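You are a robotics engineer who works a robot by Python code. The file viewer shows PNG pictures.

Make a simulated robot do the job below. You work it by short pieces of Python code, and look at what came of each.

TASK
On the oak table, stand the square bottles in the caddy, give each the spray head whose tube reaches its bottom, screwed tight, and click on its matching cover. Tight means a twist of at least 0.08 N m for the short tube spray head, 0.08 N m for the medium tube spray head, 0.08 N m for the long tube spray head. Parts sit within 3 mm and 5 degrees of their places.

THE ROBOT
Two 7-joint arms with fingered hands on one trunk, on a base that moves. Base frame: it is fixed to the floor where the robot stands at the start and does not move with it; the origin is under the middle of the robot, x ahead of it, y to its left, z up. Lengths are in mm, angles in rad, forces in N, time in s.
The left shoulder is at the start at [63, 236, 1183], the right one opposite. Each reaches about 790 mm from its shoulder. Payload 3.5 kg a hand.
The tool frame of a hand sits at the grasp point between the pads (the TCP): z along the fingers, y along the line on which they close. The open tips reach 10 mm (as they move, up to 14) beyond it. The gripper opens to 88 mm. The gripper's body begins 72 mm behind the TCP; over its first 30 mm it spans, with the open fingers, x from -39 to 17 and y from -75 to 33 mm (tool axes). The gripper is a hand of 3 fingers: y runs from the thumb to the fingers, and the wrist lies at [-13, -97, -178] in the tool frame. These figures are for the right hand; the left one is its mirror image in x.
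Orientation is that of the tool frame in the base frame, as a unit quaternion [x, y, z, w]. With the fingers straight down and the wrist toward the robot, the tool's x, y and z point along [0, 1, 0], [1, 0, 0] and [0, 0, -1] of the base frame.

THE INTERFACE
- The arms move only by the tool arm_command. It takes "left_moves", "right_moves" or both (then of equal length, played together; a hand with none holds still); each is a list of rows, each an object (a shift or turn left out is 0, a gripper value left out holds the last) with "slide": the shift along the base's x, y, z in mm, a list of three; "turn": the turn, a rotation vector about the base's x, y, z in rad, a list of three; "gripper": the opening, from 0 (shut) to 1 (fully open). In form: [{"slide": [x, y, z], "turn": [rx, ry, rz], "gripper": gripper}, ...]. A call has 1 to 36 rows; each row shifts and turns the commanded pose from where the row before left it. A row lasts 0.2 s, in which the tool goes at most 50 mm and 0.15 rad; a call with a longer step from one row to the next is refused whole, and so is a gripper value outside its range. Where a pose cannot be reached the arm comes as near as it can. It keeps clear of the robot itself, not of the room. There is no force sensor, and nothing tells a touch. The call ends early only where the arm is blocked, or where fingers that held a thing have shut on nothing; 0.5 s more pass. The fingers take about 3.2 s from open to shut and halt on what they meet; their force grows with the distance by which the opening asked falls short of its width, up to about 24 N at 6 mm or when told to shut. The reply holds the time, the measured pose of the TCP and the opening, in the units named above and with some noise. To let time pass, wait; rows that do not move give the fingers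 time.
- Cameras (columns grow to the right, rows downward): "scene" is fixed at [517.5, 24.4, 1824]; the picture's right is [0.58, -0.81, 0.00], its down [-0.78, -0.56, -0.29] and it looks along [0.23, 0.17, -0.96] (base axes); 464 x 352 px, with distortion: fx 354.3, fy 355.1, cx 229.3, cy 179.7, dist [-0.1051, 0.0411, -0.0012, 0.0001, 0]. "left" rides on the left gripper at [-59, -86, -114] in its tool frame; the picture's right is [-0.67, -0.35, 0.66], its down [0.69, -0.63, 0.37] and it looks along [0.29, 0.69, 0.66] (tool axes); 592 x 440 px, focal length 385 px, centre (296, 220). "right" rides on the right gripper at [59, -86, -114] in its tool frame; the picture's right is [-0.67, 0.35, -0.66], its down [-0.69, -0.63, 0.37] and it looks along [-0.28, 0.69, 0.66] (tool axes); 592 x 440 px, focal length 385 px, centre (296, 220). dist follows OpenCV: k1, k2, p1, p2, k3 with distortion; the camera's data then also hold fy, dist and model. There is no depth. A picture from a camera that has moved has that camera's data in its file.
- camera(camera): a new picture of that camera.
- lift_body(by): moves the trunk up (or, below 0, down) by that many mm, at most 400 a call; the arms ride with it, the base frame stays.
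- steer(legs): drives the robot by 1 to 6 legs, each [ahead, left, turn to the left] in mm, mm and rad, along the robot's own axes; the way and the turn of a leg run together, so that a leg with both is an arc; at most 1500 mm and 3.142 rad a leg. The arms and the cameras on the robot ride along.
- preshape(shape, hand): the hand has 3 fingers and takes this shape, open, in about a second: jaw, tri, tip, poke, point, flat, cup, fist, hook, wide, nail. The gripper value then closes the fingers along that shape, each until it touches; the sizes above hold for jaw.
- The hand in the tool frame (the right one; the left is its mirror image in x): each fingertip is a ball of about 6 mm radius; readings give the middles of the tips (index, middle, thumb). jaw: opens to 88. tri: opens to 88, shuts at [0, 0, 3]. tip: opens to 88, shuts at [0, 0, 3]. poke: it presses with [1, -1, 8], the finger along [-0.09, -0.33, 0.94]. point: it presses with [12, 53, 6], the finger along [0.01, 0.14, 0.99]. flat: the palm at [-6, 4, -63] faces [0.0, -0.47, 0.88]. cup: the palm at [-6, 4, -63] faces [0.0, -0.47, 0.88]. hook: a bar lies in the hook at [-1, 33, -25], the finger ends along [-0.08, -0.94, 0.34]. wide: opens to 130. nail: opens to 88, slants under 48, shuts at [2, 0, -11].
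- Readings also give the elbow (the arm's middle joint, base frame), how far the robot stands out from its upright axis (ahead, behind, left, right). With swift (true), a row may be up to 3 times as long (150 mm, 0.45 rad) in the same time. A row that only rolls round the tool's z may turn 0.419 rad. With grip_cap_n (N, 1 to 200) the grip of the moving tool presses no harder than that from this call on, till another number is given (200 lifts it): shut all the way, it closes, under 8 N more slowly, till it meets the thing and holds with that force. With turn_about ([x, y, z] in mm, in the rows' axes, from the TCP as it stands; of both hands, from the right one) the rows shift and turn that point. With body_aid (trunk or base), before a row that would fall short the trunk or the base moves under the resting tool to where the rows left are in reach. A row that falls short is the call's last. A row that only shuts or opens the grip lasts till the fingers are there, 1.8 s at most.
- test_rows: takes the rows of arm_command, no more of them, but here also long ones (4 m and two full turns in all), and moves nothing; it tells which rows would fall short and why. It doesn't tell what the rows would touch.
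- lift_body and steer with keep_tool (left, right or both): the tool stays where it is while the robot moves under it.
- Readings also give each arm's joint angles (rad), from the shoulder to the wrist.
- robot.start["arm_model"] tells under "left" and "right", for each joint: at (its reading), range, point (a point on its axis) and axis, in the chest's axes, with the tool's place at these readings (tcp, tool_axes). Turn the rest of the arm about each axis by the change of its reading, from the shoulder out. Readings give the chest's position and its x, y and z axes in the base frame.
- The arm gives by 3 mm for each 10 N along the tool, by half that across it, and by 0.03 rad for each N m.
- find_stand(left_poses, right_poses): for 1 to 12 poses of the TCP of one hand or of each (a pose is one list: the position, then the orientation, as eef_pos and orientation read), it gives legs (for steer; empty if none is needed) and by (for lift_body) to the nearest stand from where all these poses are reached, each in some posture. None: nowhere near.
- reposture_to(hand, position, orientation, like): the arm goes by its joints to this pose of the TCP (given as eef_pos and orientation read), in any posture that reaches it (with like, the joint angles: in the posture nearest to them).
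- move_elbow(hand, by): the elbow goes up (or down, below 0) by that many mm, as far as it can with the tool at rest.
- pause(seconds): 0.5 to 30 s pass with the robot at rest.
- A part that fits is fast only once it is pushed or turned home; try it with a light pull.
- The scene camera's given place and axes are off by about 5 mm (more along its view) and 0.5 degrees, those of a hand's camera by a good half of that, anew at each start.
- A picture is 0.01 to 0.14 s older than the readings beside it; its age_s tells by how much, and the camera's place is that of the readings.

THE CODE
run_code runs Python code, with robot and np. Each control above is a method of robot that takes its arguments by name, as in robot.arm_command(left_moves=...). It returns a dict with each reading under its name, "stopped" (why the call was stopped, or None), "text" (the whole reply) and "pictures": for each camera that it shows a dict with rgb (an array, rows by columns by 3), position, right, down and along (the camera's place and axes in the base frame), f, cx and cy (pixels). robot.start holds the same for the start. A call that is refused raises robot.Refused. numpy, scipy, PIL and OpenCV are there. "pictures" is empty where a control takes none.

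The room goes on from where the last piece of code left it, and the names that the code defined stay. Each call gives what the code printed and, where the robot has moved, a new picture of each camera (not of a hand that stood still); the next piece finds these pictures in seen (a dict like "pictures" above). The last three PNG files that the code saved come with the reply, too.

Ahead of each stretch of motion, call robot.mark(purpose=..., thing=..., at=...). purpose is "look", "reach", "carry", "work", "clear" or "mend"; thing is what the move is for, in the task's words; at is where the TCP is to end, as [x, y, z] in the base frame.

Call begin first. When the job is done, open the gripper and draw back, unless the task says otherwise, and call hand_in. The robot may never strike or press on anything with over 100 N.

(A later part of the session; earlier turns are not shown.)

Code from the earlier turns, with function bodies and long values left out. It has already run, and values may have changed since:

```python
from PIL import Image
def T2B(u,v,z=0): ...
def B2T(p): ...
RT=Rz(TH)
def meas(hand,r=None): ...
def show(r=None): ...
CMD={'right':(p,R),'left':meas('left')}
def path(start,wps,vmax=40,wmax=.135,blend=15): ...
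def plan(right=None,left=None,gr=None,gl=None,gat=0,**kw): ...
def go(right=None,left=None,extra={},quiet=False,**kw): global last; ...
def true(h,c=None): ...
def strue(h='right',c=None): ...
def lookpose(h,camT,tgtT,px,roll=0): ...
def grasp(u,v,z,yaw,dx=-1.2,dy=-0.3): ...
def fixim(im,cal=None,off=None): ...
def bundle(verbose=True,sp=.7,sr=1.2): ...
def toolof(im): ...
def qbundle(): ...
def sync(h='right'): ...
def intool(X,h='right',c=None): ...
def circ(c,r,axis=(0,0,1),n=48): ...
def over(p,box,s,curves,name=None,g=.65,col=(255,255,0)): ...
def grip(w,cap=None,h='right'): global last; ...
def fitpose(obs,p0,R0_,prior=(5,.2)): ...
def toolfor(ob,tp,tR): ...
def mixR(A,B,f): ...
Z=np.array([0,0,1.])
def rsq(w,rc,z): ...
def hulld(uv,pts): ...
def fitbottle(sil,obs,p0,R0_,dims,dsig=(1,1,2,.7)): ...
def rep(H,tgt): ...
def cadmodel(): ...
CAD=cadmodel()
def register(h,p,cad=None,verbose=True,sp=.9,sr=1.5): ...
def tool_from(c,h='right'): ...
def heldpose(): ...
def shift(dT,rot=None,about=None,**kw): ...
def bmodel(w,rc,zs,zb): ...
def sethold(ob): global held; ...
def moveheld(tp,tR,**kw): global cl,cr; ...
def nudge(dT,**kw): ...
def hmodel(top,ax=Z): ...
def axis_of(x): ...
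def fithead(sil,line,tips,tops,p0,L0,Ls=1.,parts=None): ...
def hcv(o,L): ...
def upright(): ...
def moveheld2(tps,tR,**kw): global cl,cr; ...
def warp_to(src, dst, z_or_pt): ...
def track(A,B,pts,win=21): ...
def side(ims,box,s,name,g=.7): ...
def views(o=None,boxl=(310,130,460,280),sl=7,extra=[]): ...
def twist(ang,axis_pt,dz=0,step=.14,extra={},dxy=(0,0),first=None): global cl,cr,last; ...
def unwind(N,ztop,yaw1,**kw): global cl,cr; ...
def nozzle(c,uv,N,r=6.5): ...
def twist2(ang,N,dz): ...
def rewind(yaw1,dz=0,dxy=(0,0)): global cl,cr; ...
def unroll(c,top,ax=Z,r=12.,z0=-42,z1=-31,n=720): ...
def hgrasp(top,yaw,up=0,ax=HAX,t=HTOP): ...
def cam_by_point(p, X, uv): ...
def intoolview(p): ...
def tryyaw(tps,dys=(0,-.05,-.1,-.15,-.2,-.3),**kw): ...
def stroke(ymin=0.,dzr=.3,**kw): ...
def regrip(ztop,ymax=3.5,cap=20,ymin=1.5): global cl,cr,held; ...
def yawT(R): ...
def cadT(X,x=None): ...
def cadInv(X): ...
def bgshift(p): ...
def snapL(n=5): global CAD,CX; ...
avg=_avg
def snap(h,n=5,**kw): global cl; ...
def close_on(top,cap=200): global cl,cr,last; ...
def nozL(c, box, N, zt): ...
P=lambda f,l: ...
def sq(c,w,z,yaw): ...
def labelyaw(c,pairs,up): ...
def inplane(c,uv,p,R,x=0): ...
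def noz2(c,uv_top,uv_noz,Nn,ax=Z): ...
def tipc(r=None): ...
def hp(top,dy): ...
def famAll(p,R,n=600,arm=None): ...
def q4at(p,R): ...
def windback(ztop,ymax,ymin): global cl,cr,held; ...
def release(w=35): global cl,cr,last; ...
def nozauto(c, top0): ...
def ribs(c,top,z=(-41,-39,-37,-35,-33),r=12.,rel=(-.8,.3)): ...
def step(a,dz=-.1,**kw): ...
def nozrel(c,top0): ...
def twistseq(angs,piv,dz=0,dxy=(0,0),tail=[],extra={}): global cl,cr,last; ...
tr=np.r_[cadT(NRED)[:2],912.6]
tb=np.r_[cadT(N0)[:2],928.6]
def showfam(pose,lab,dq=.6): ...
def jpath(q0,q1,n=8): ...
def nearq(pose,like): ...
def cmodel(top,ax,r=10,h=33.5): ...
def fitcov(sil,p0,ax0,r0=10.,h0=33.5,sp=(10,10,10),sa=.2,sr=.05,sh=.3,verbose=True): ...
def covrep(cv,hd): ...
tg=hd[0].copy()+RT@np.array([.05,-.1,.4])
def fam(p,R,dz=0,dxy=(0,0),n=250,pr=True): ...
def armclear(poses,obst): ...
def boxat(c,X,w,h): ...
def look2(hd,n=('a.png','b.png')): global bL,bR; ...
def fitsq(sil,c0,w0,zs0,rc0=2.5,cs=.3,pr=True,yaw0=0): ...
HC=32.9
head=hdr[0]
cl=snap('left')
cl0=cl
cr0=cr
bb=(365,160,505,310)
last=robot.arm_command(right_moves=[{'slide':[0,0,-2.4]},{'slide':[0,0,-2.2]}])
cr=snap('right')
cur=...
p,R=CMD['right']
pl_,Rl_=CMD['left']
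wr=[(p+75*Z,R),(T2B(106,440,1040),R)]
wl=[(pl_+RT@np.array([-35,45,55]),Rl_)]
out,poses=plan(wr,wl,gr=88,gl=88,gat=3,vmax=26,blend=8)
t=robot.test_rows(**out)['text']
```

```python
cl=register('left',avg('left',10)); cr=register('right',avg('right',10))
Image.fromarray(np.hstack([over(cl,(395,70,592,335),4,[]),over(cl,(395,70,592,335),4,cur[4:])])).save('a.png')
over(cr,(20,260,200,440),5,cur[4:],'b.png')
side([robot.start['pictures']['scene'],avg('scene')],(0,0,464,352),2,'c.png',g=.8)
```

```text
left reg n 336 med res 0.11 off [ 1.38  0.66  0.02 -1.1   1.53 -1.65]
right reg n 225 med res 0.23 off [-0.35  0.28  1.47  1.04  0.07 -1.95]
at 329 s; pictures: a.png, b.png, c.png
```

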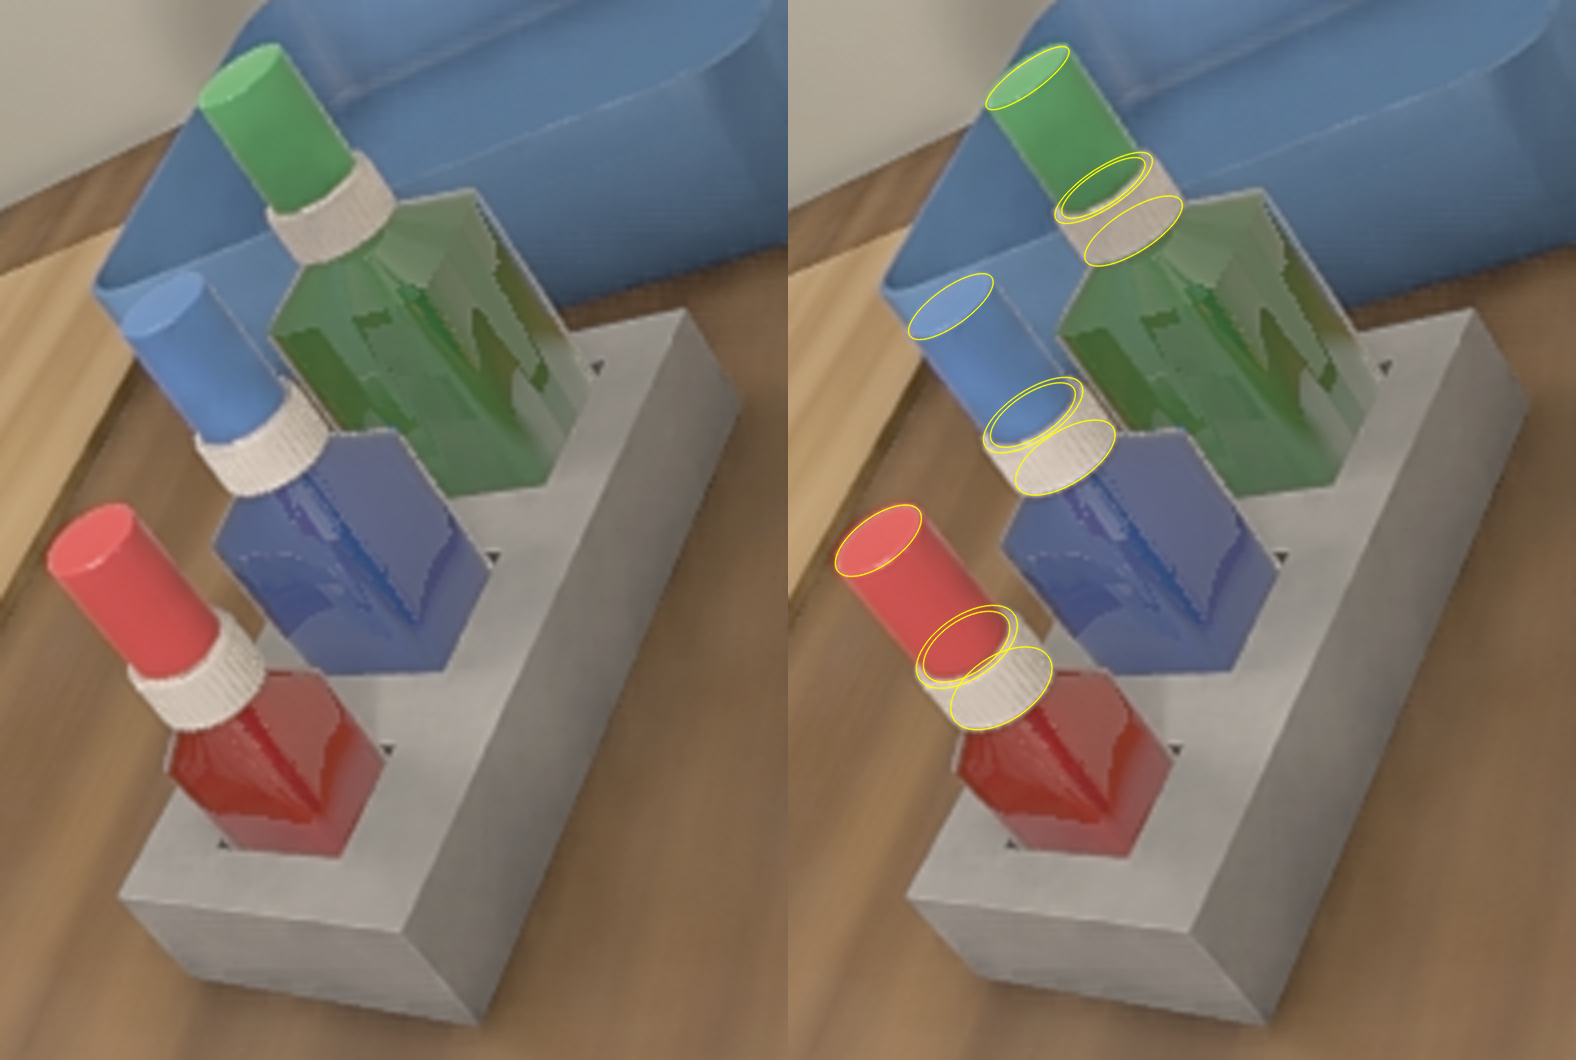

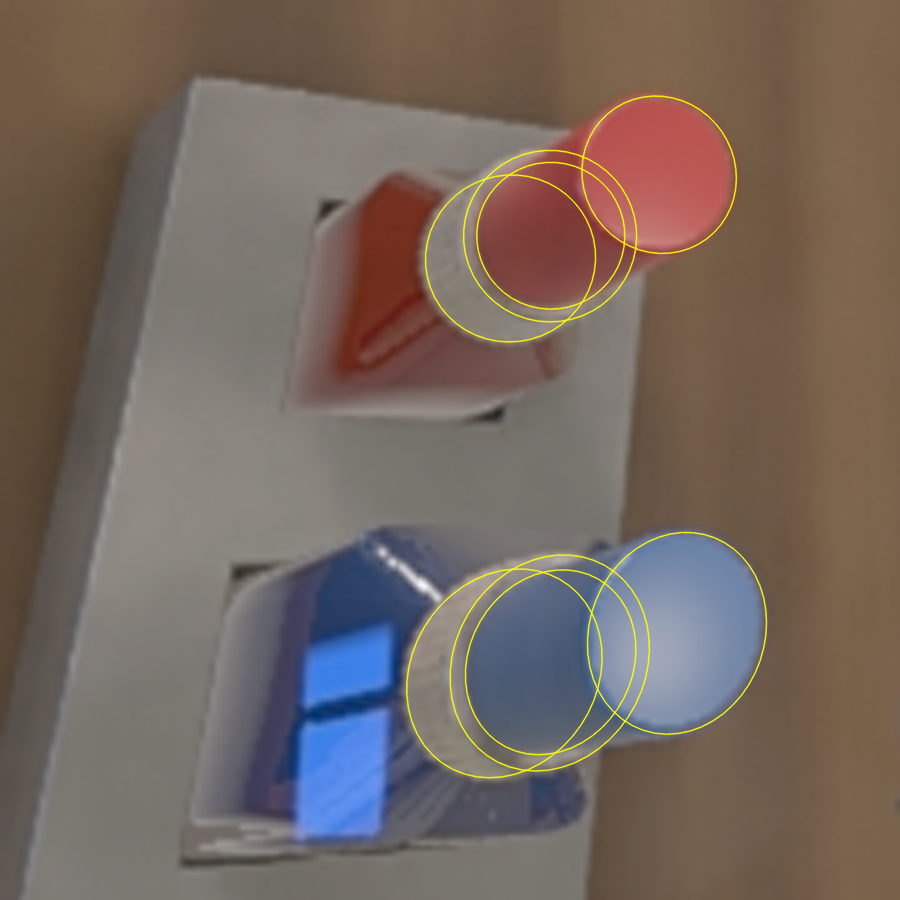

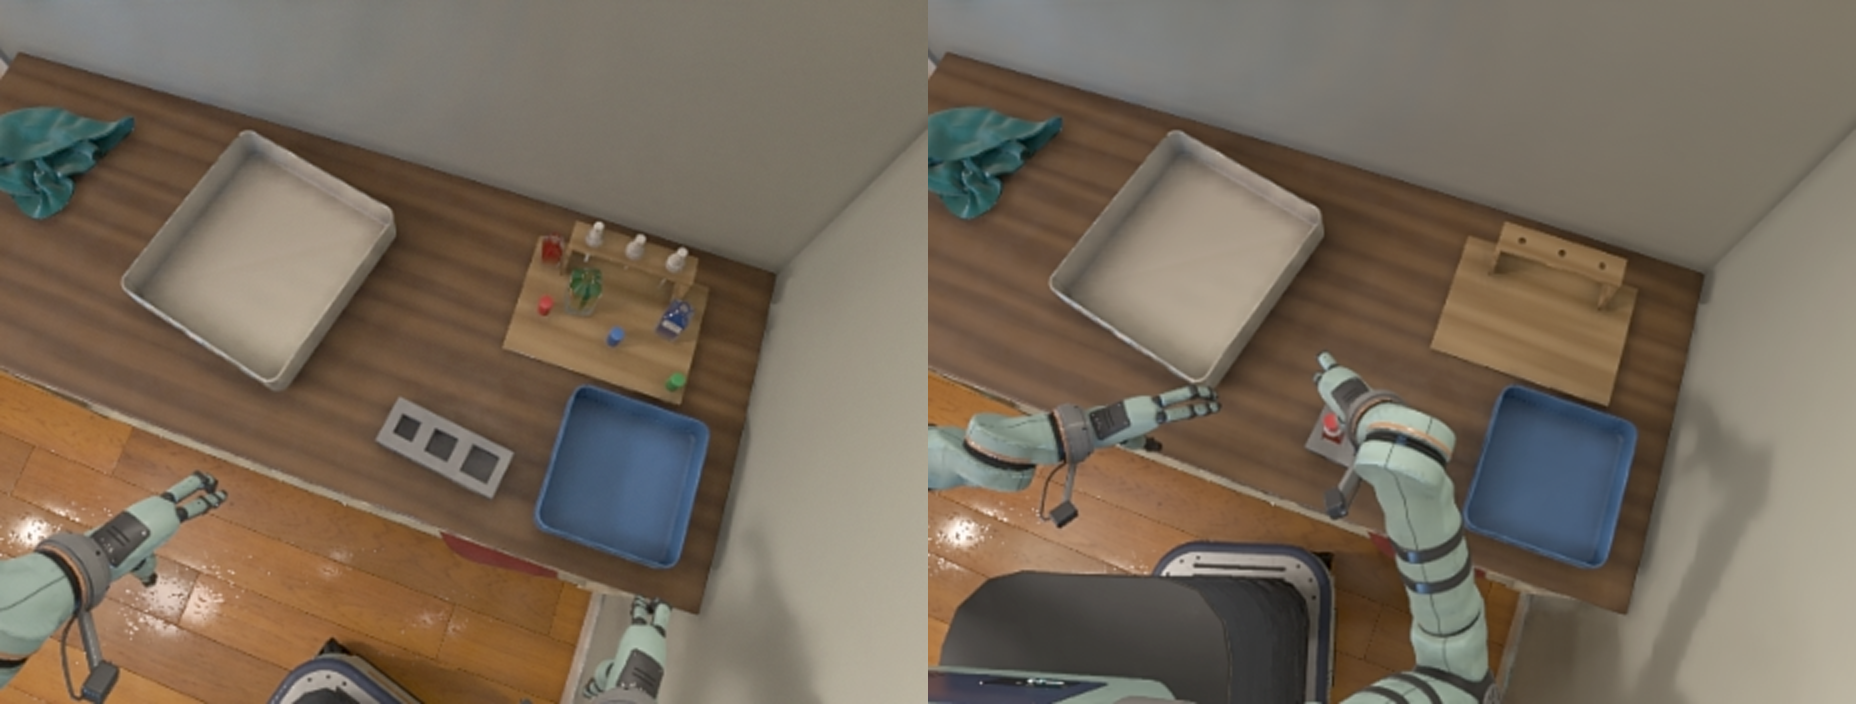

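Request:
hand_in()

```text
Handed in.
```

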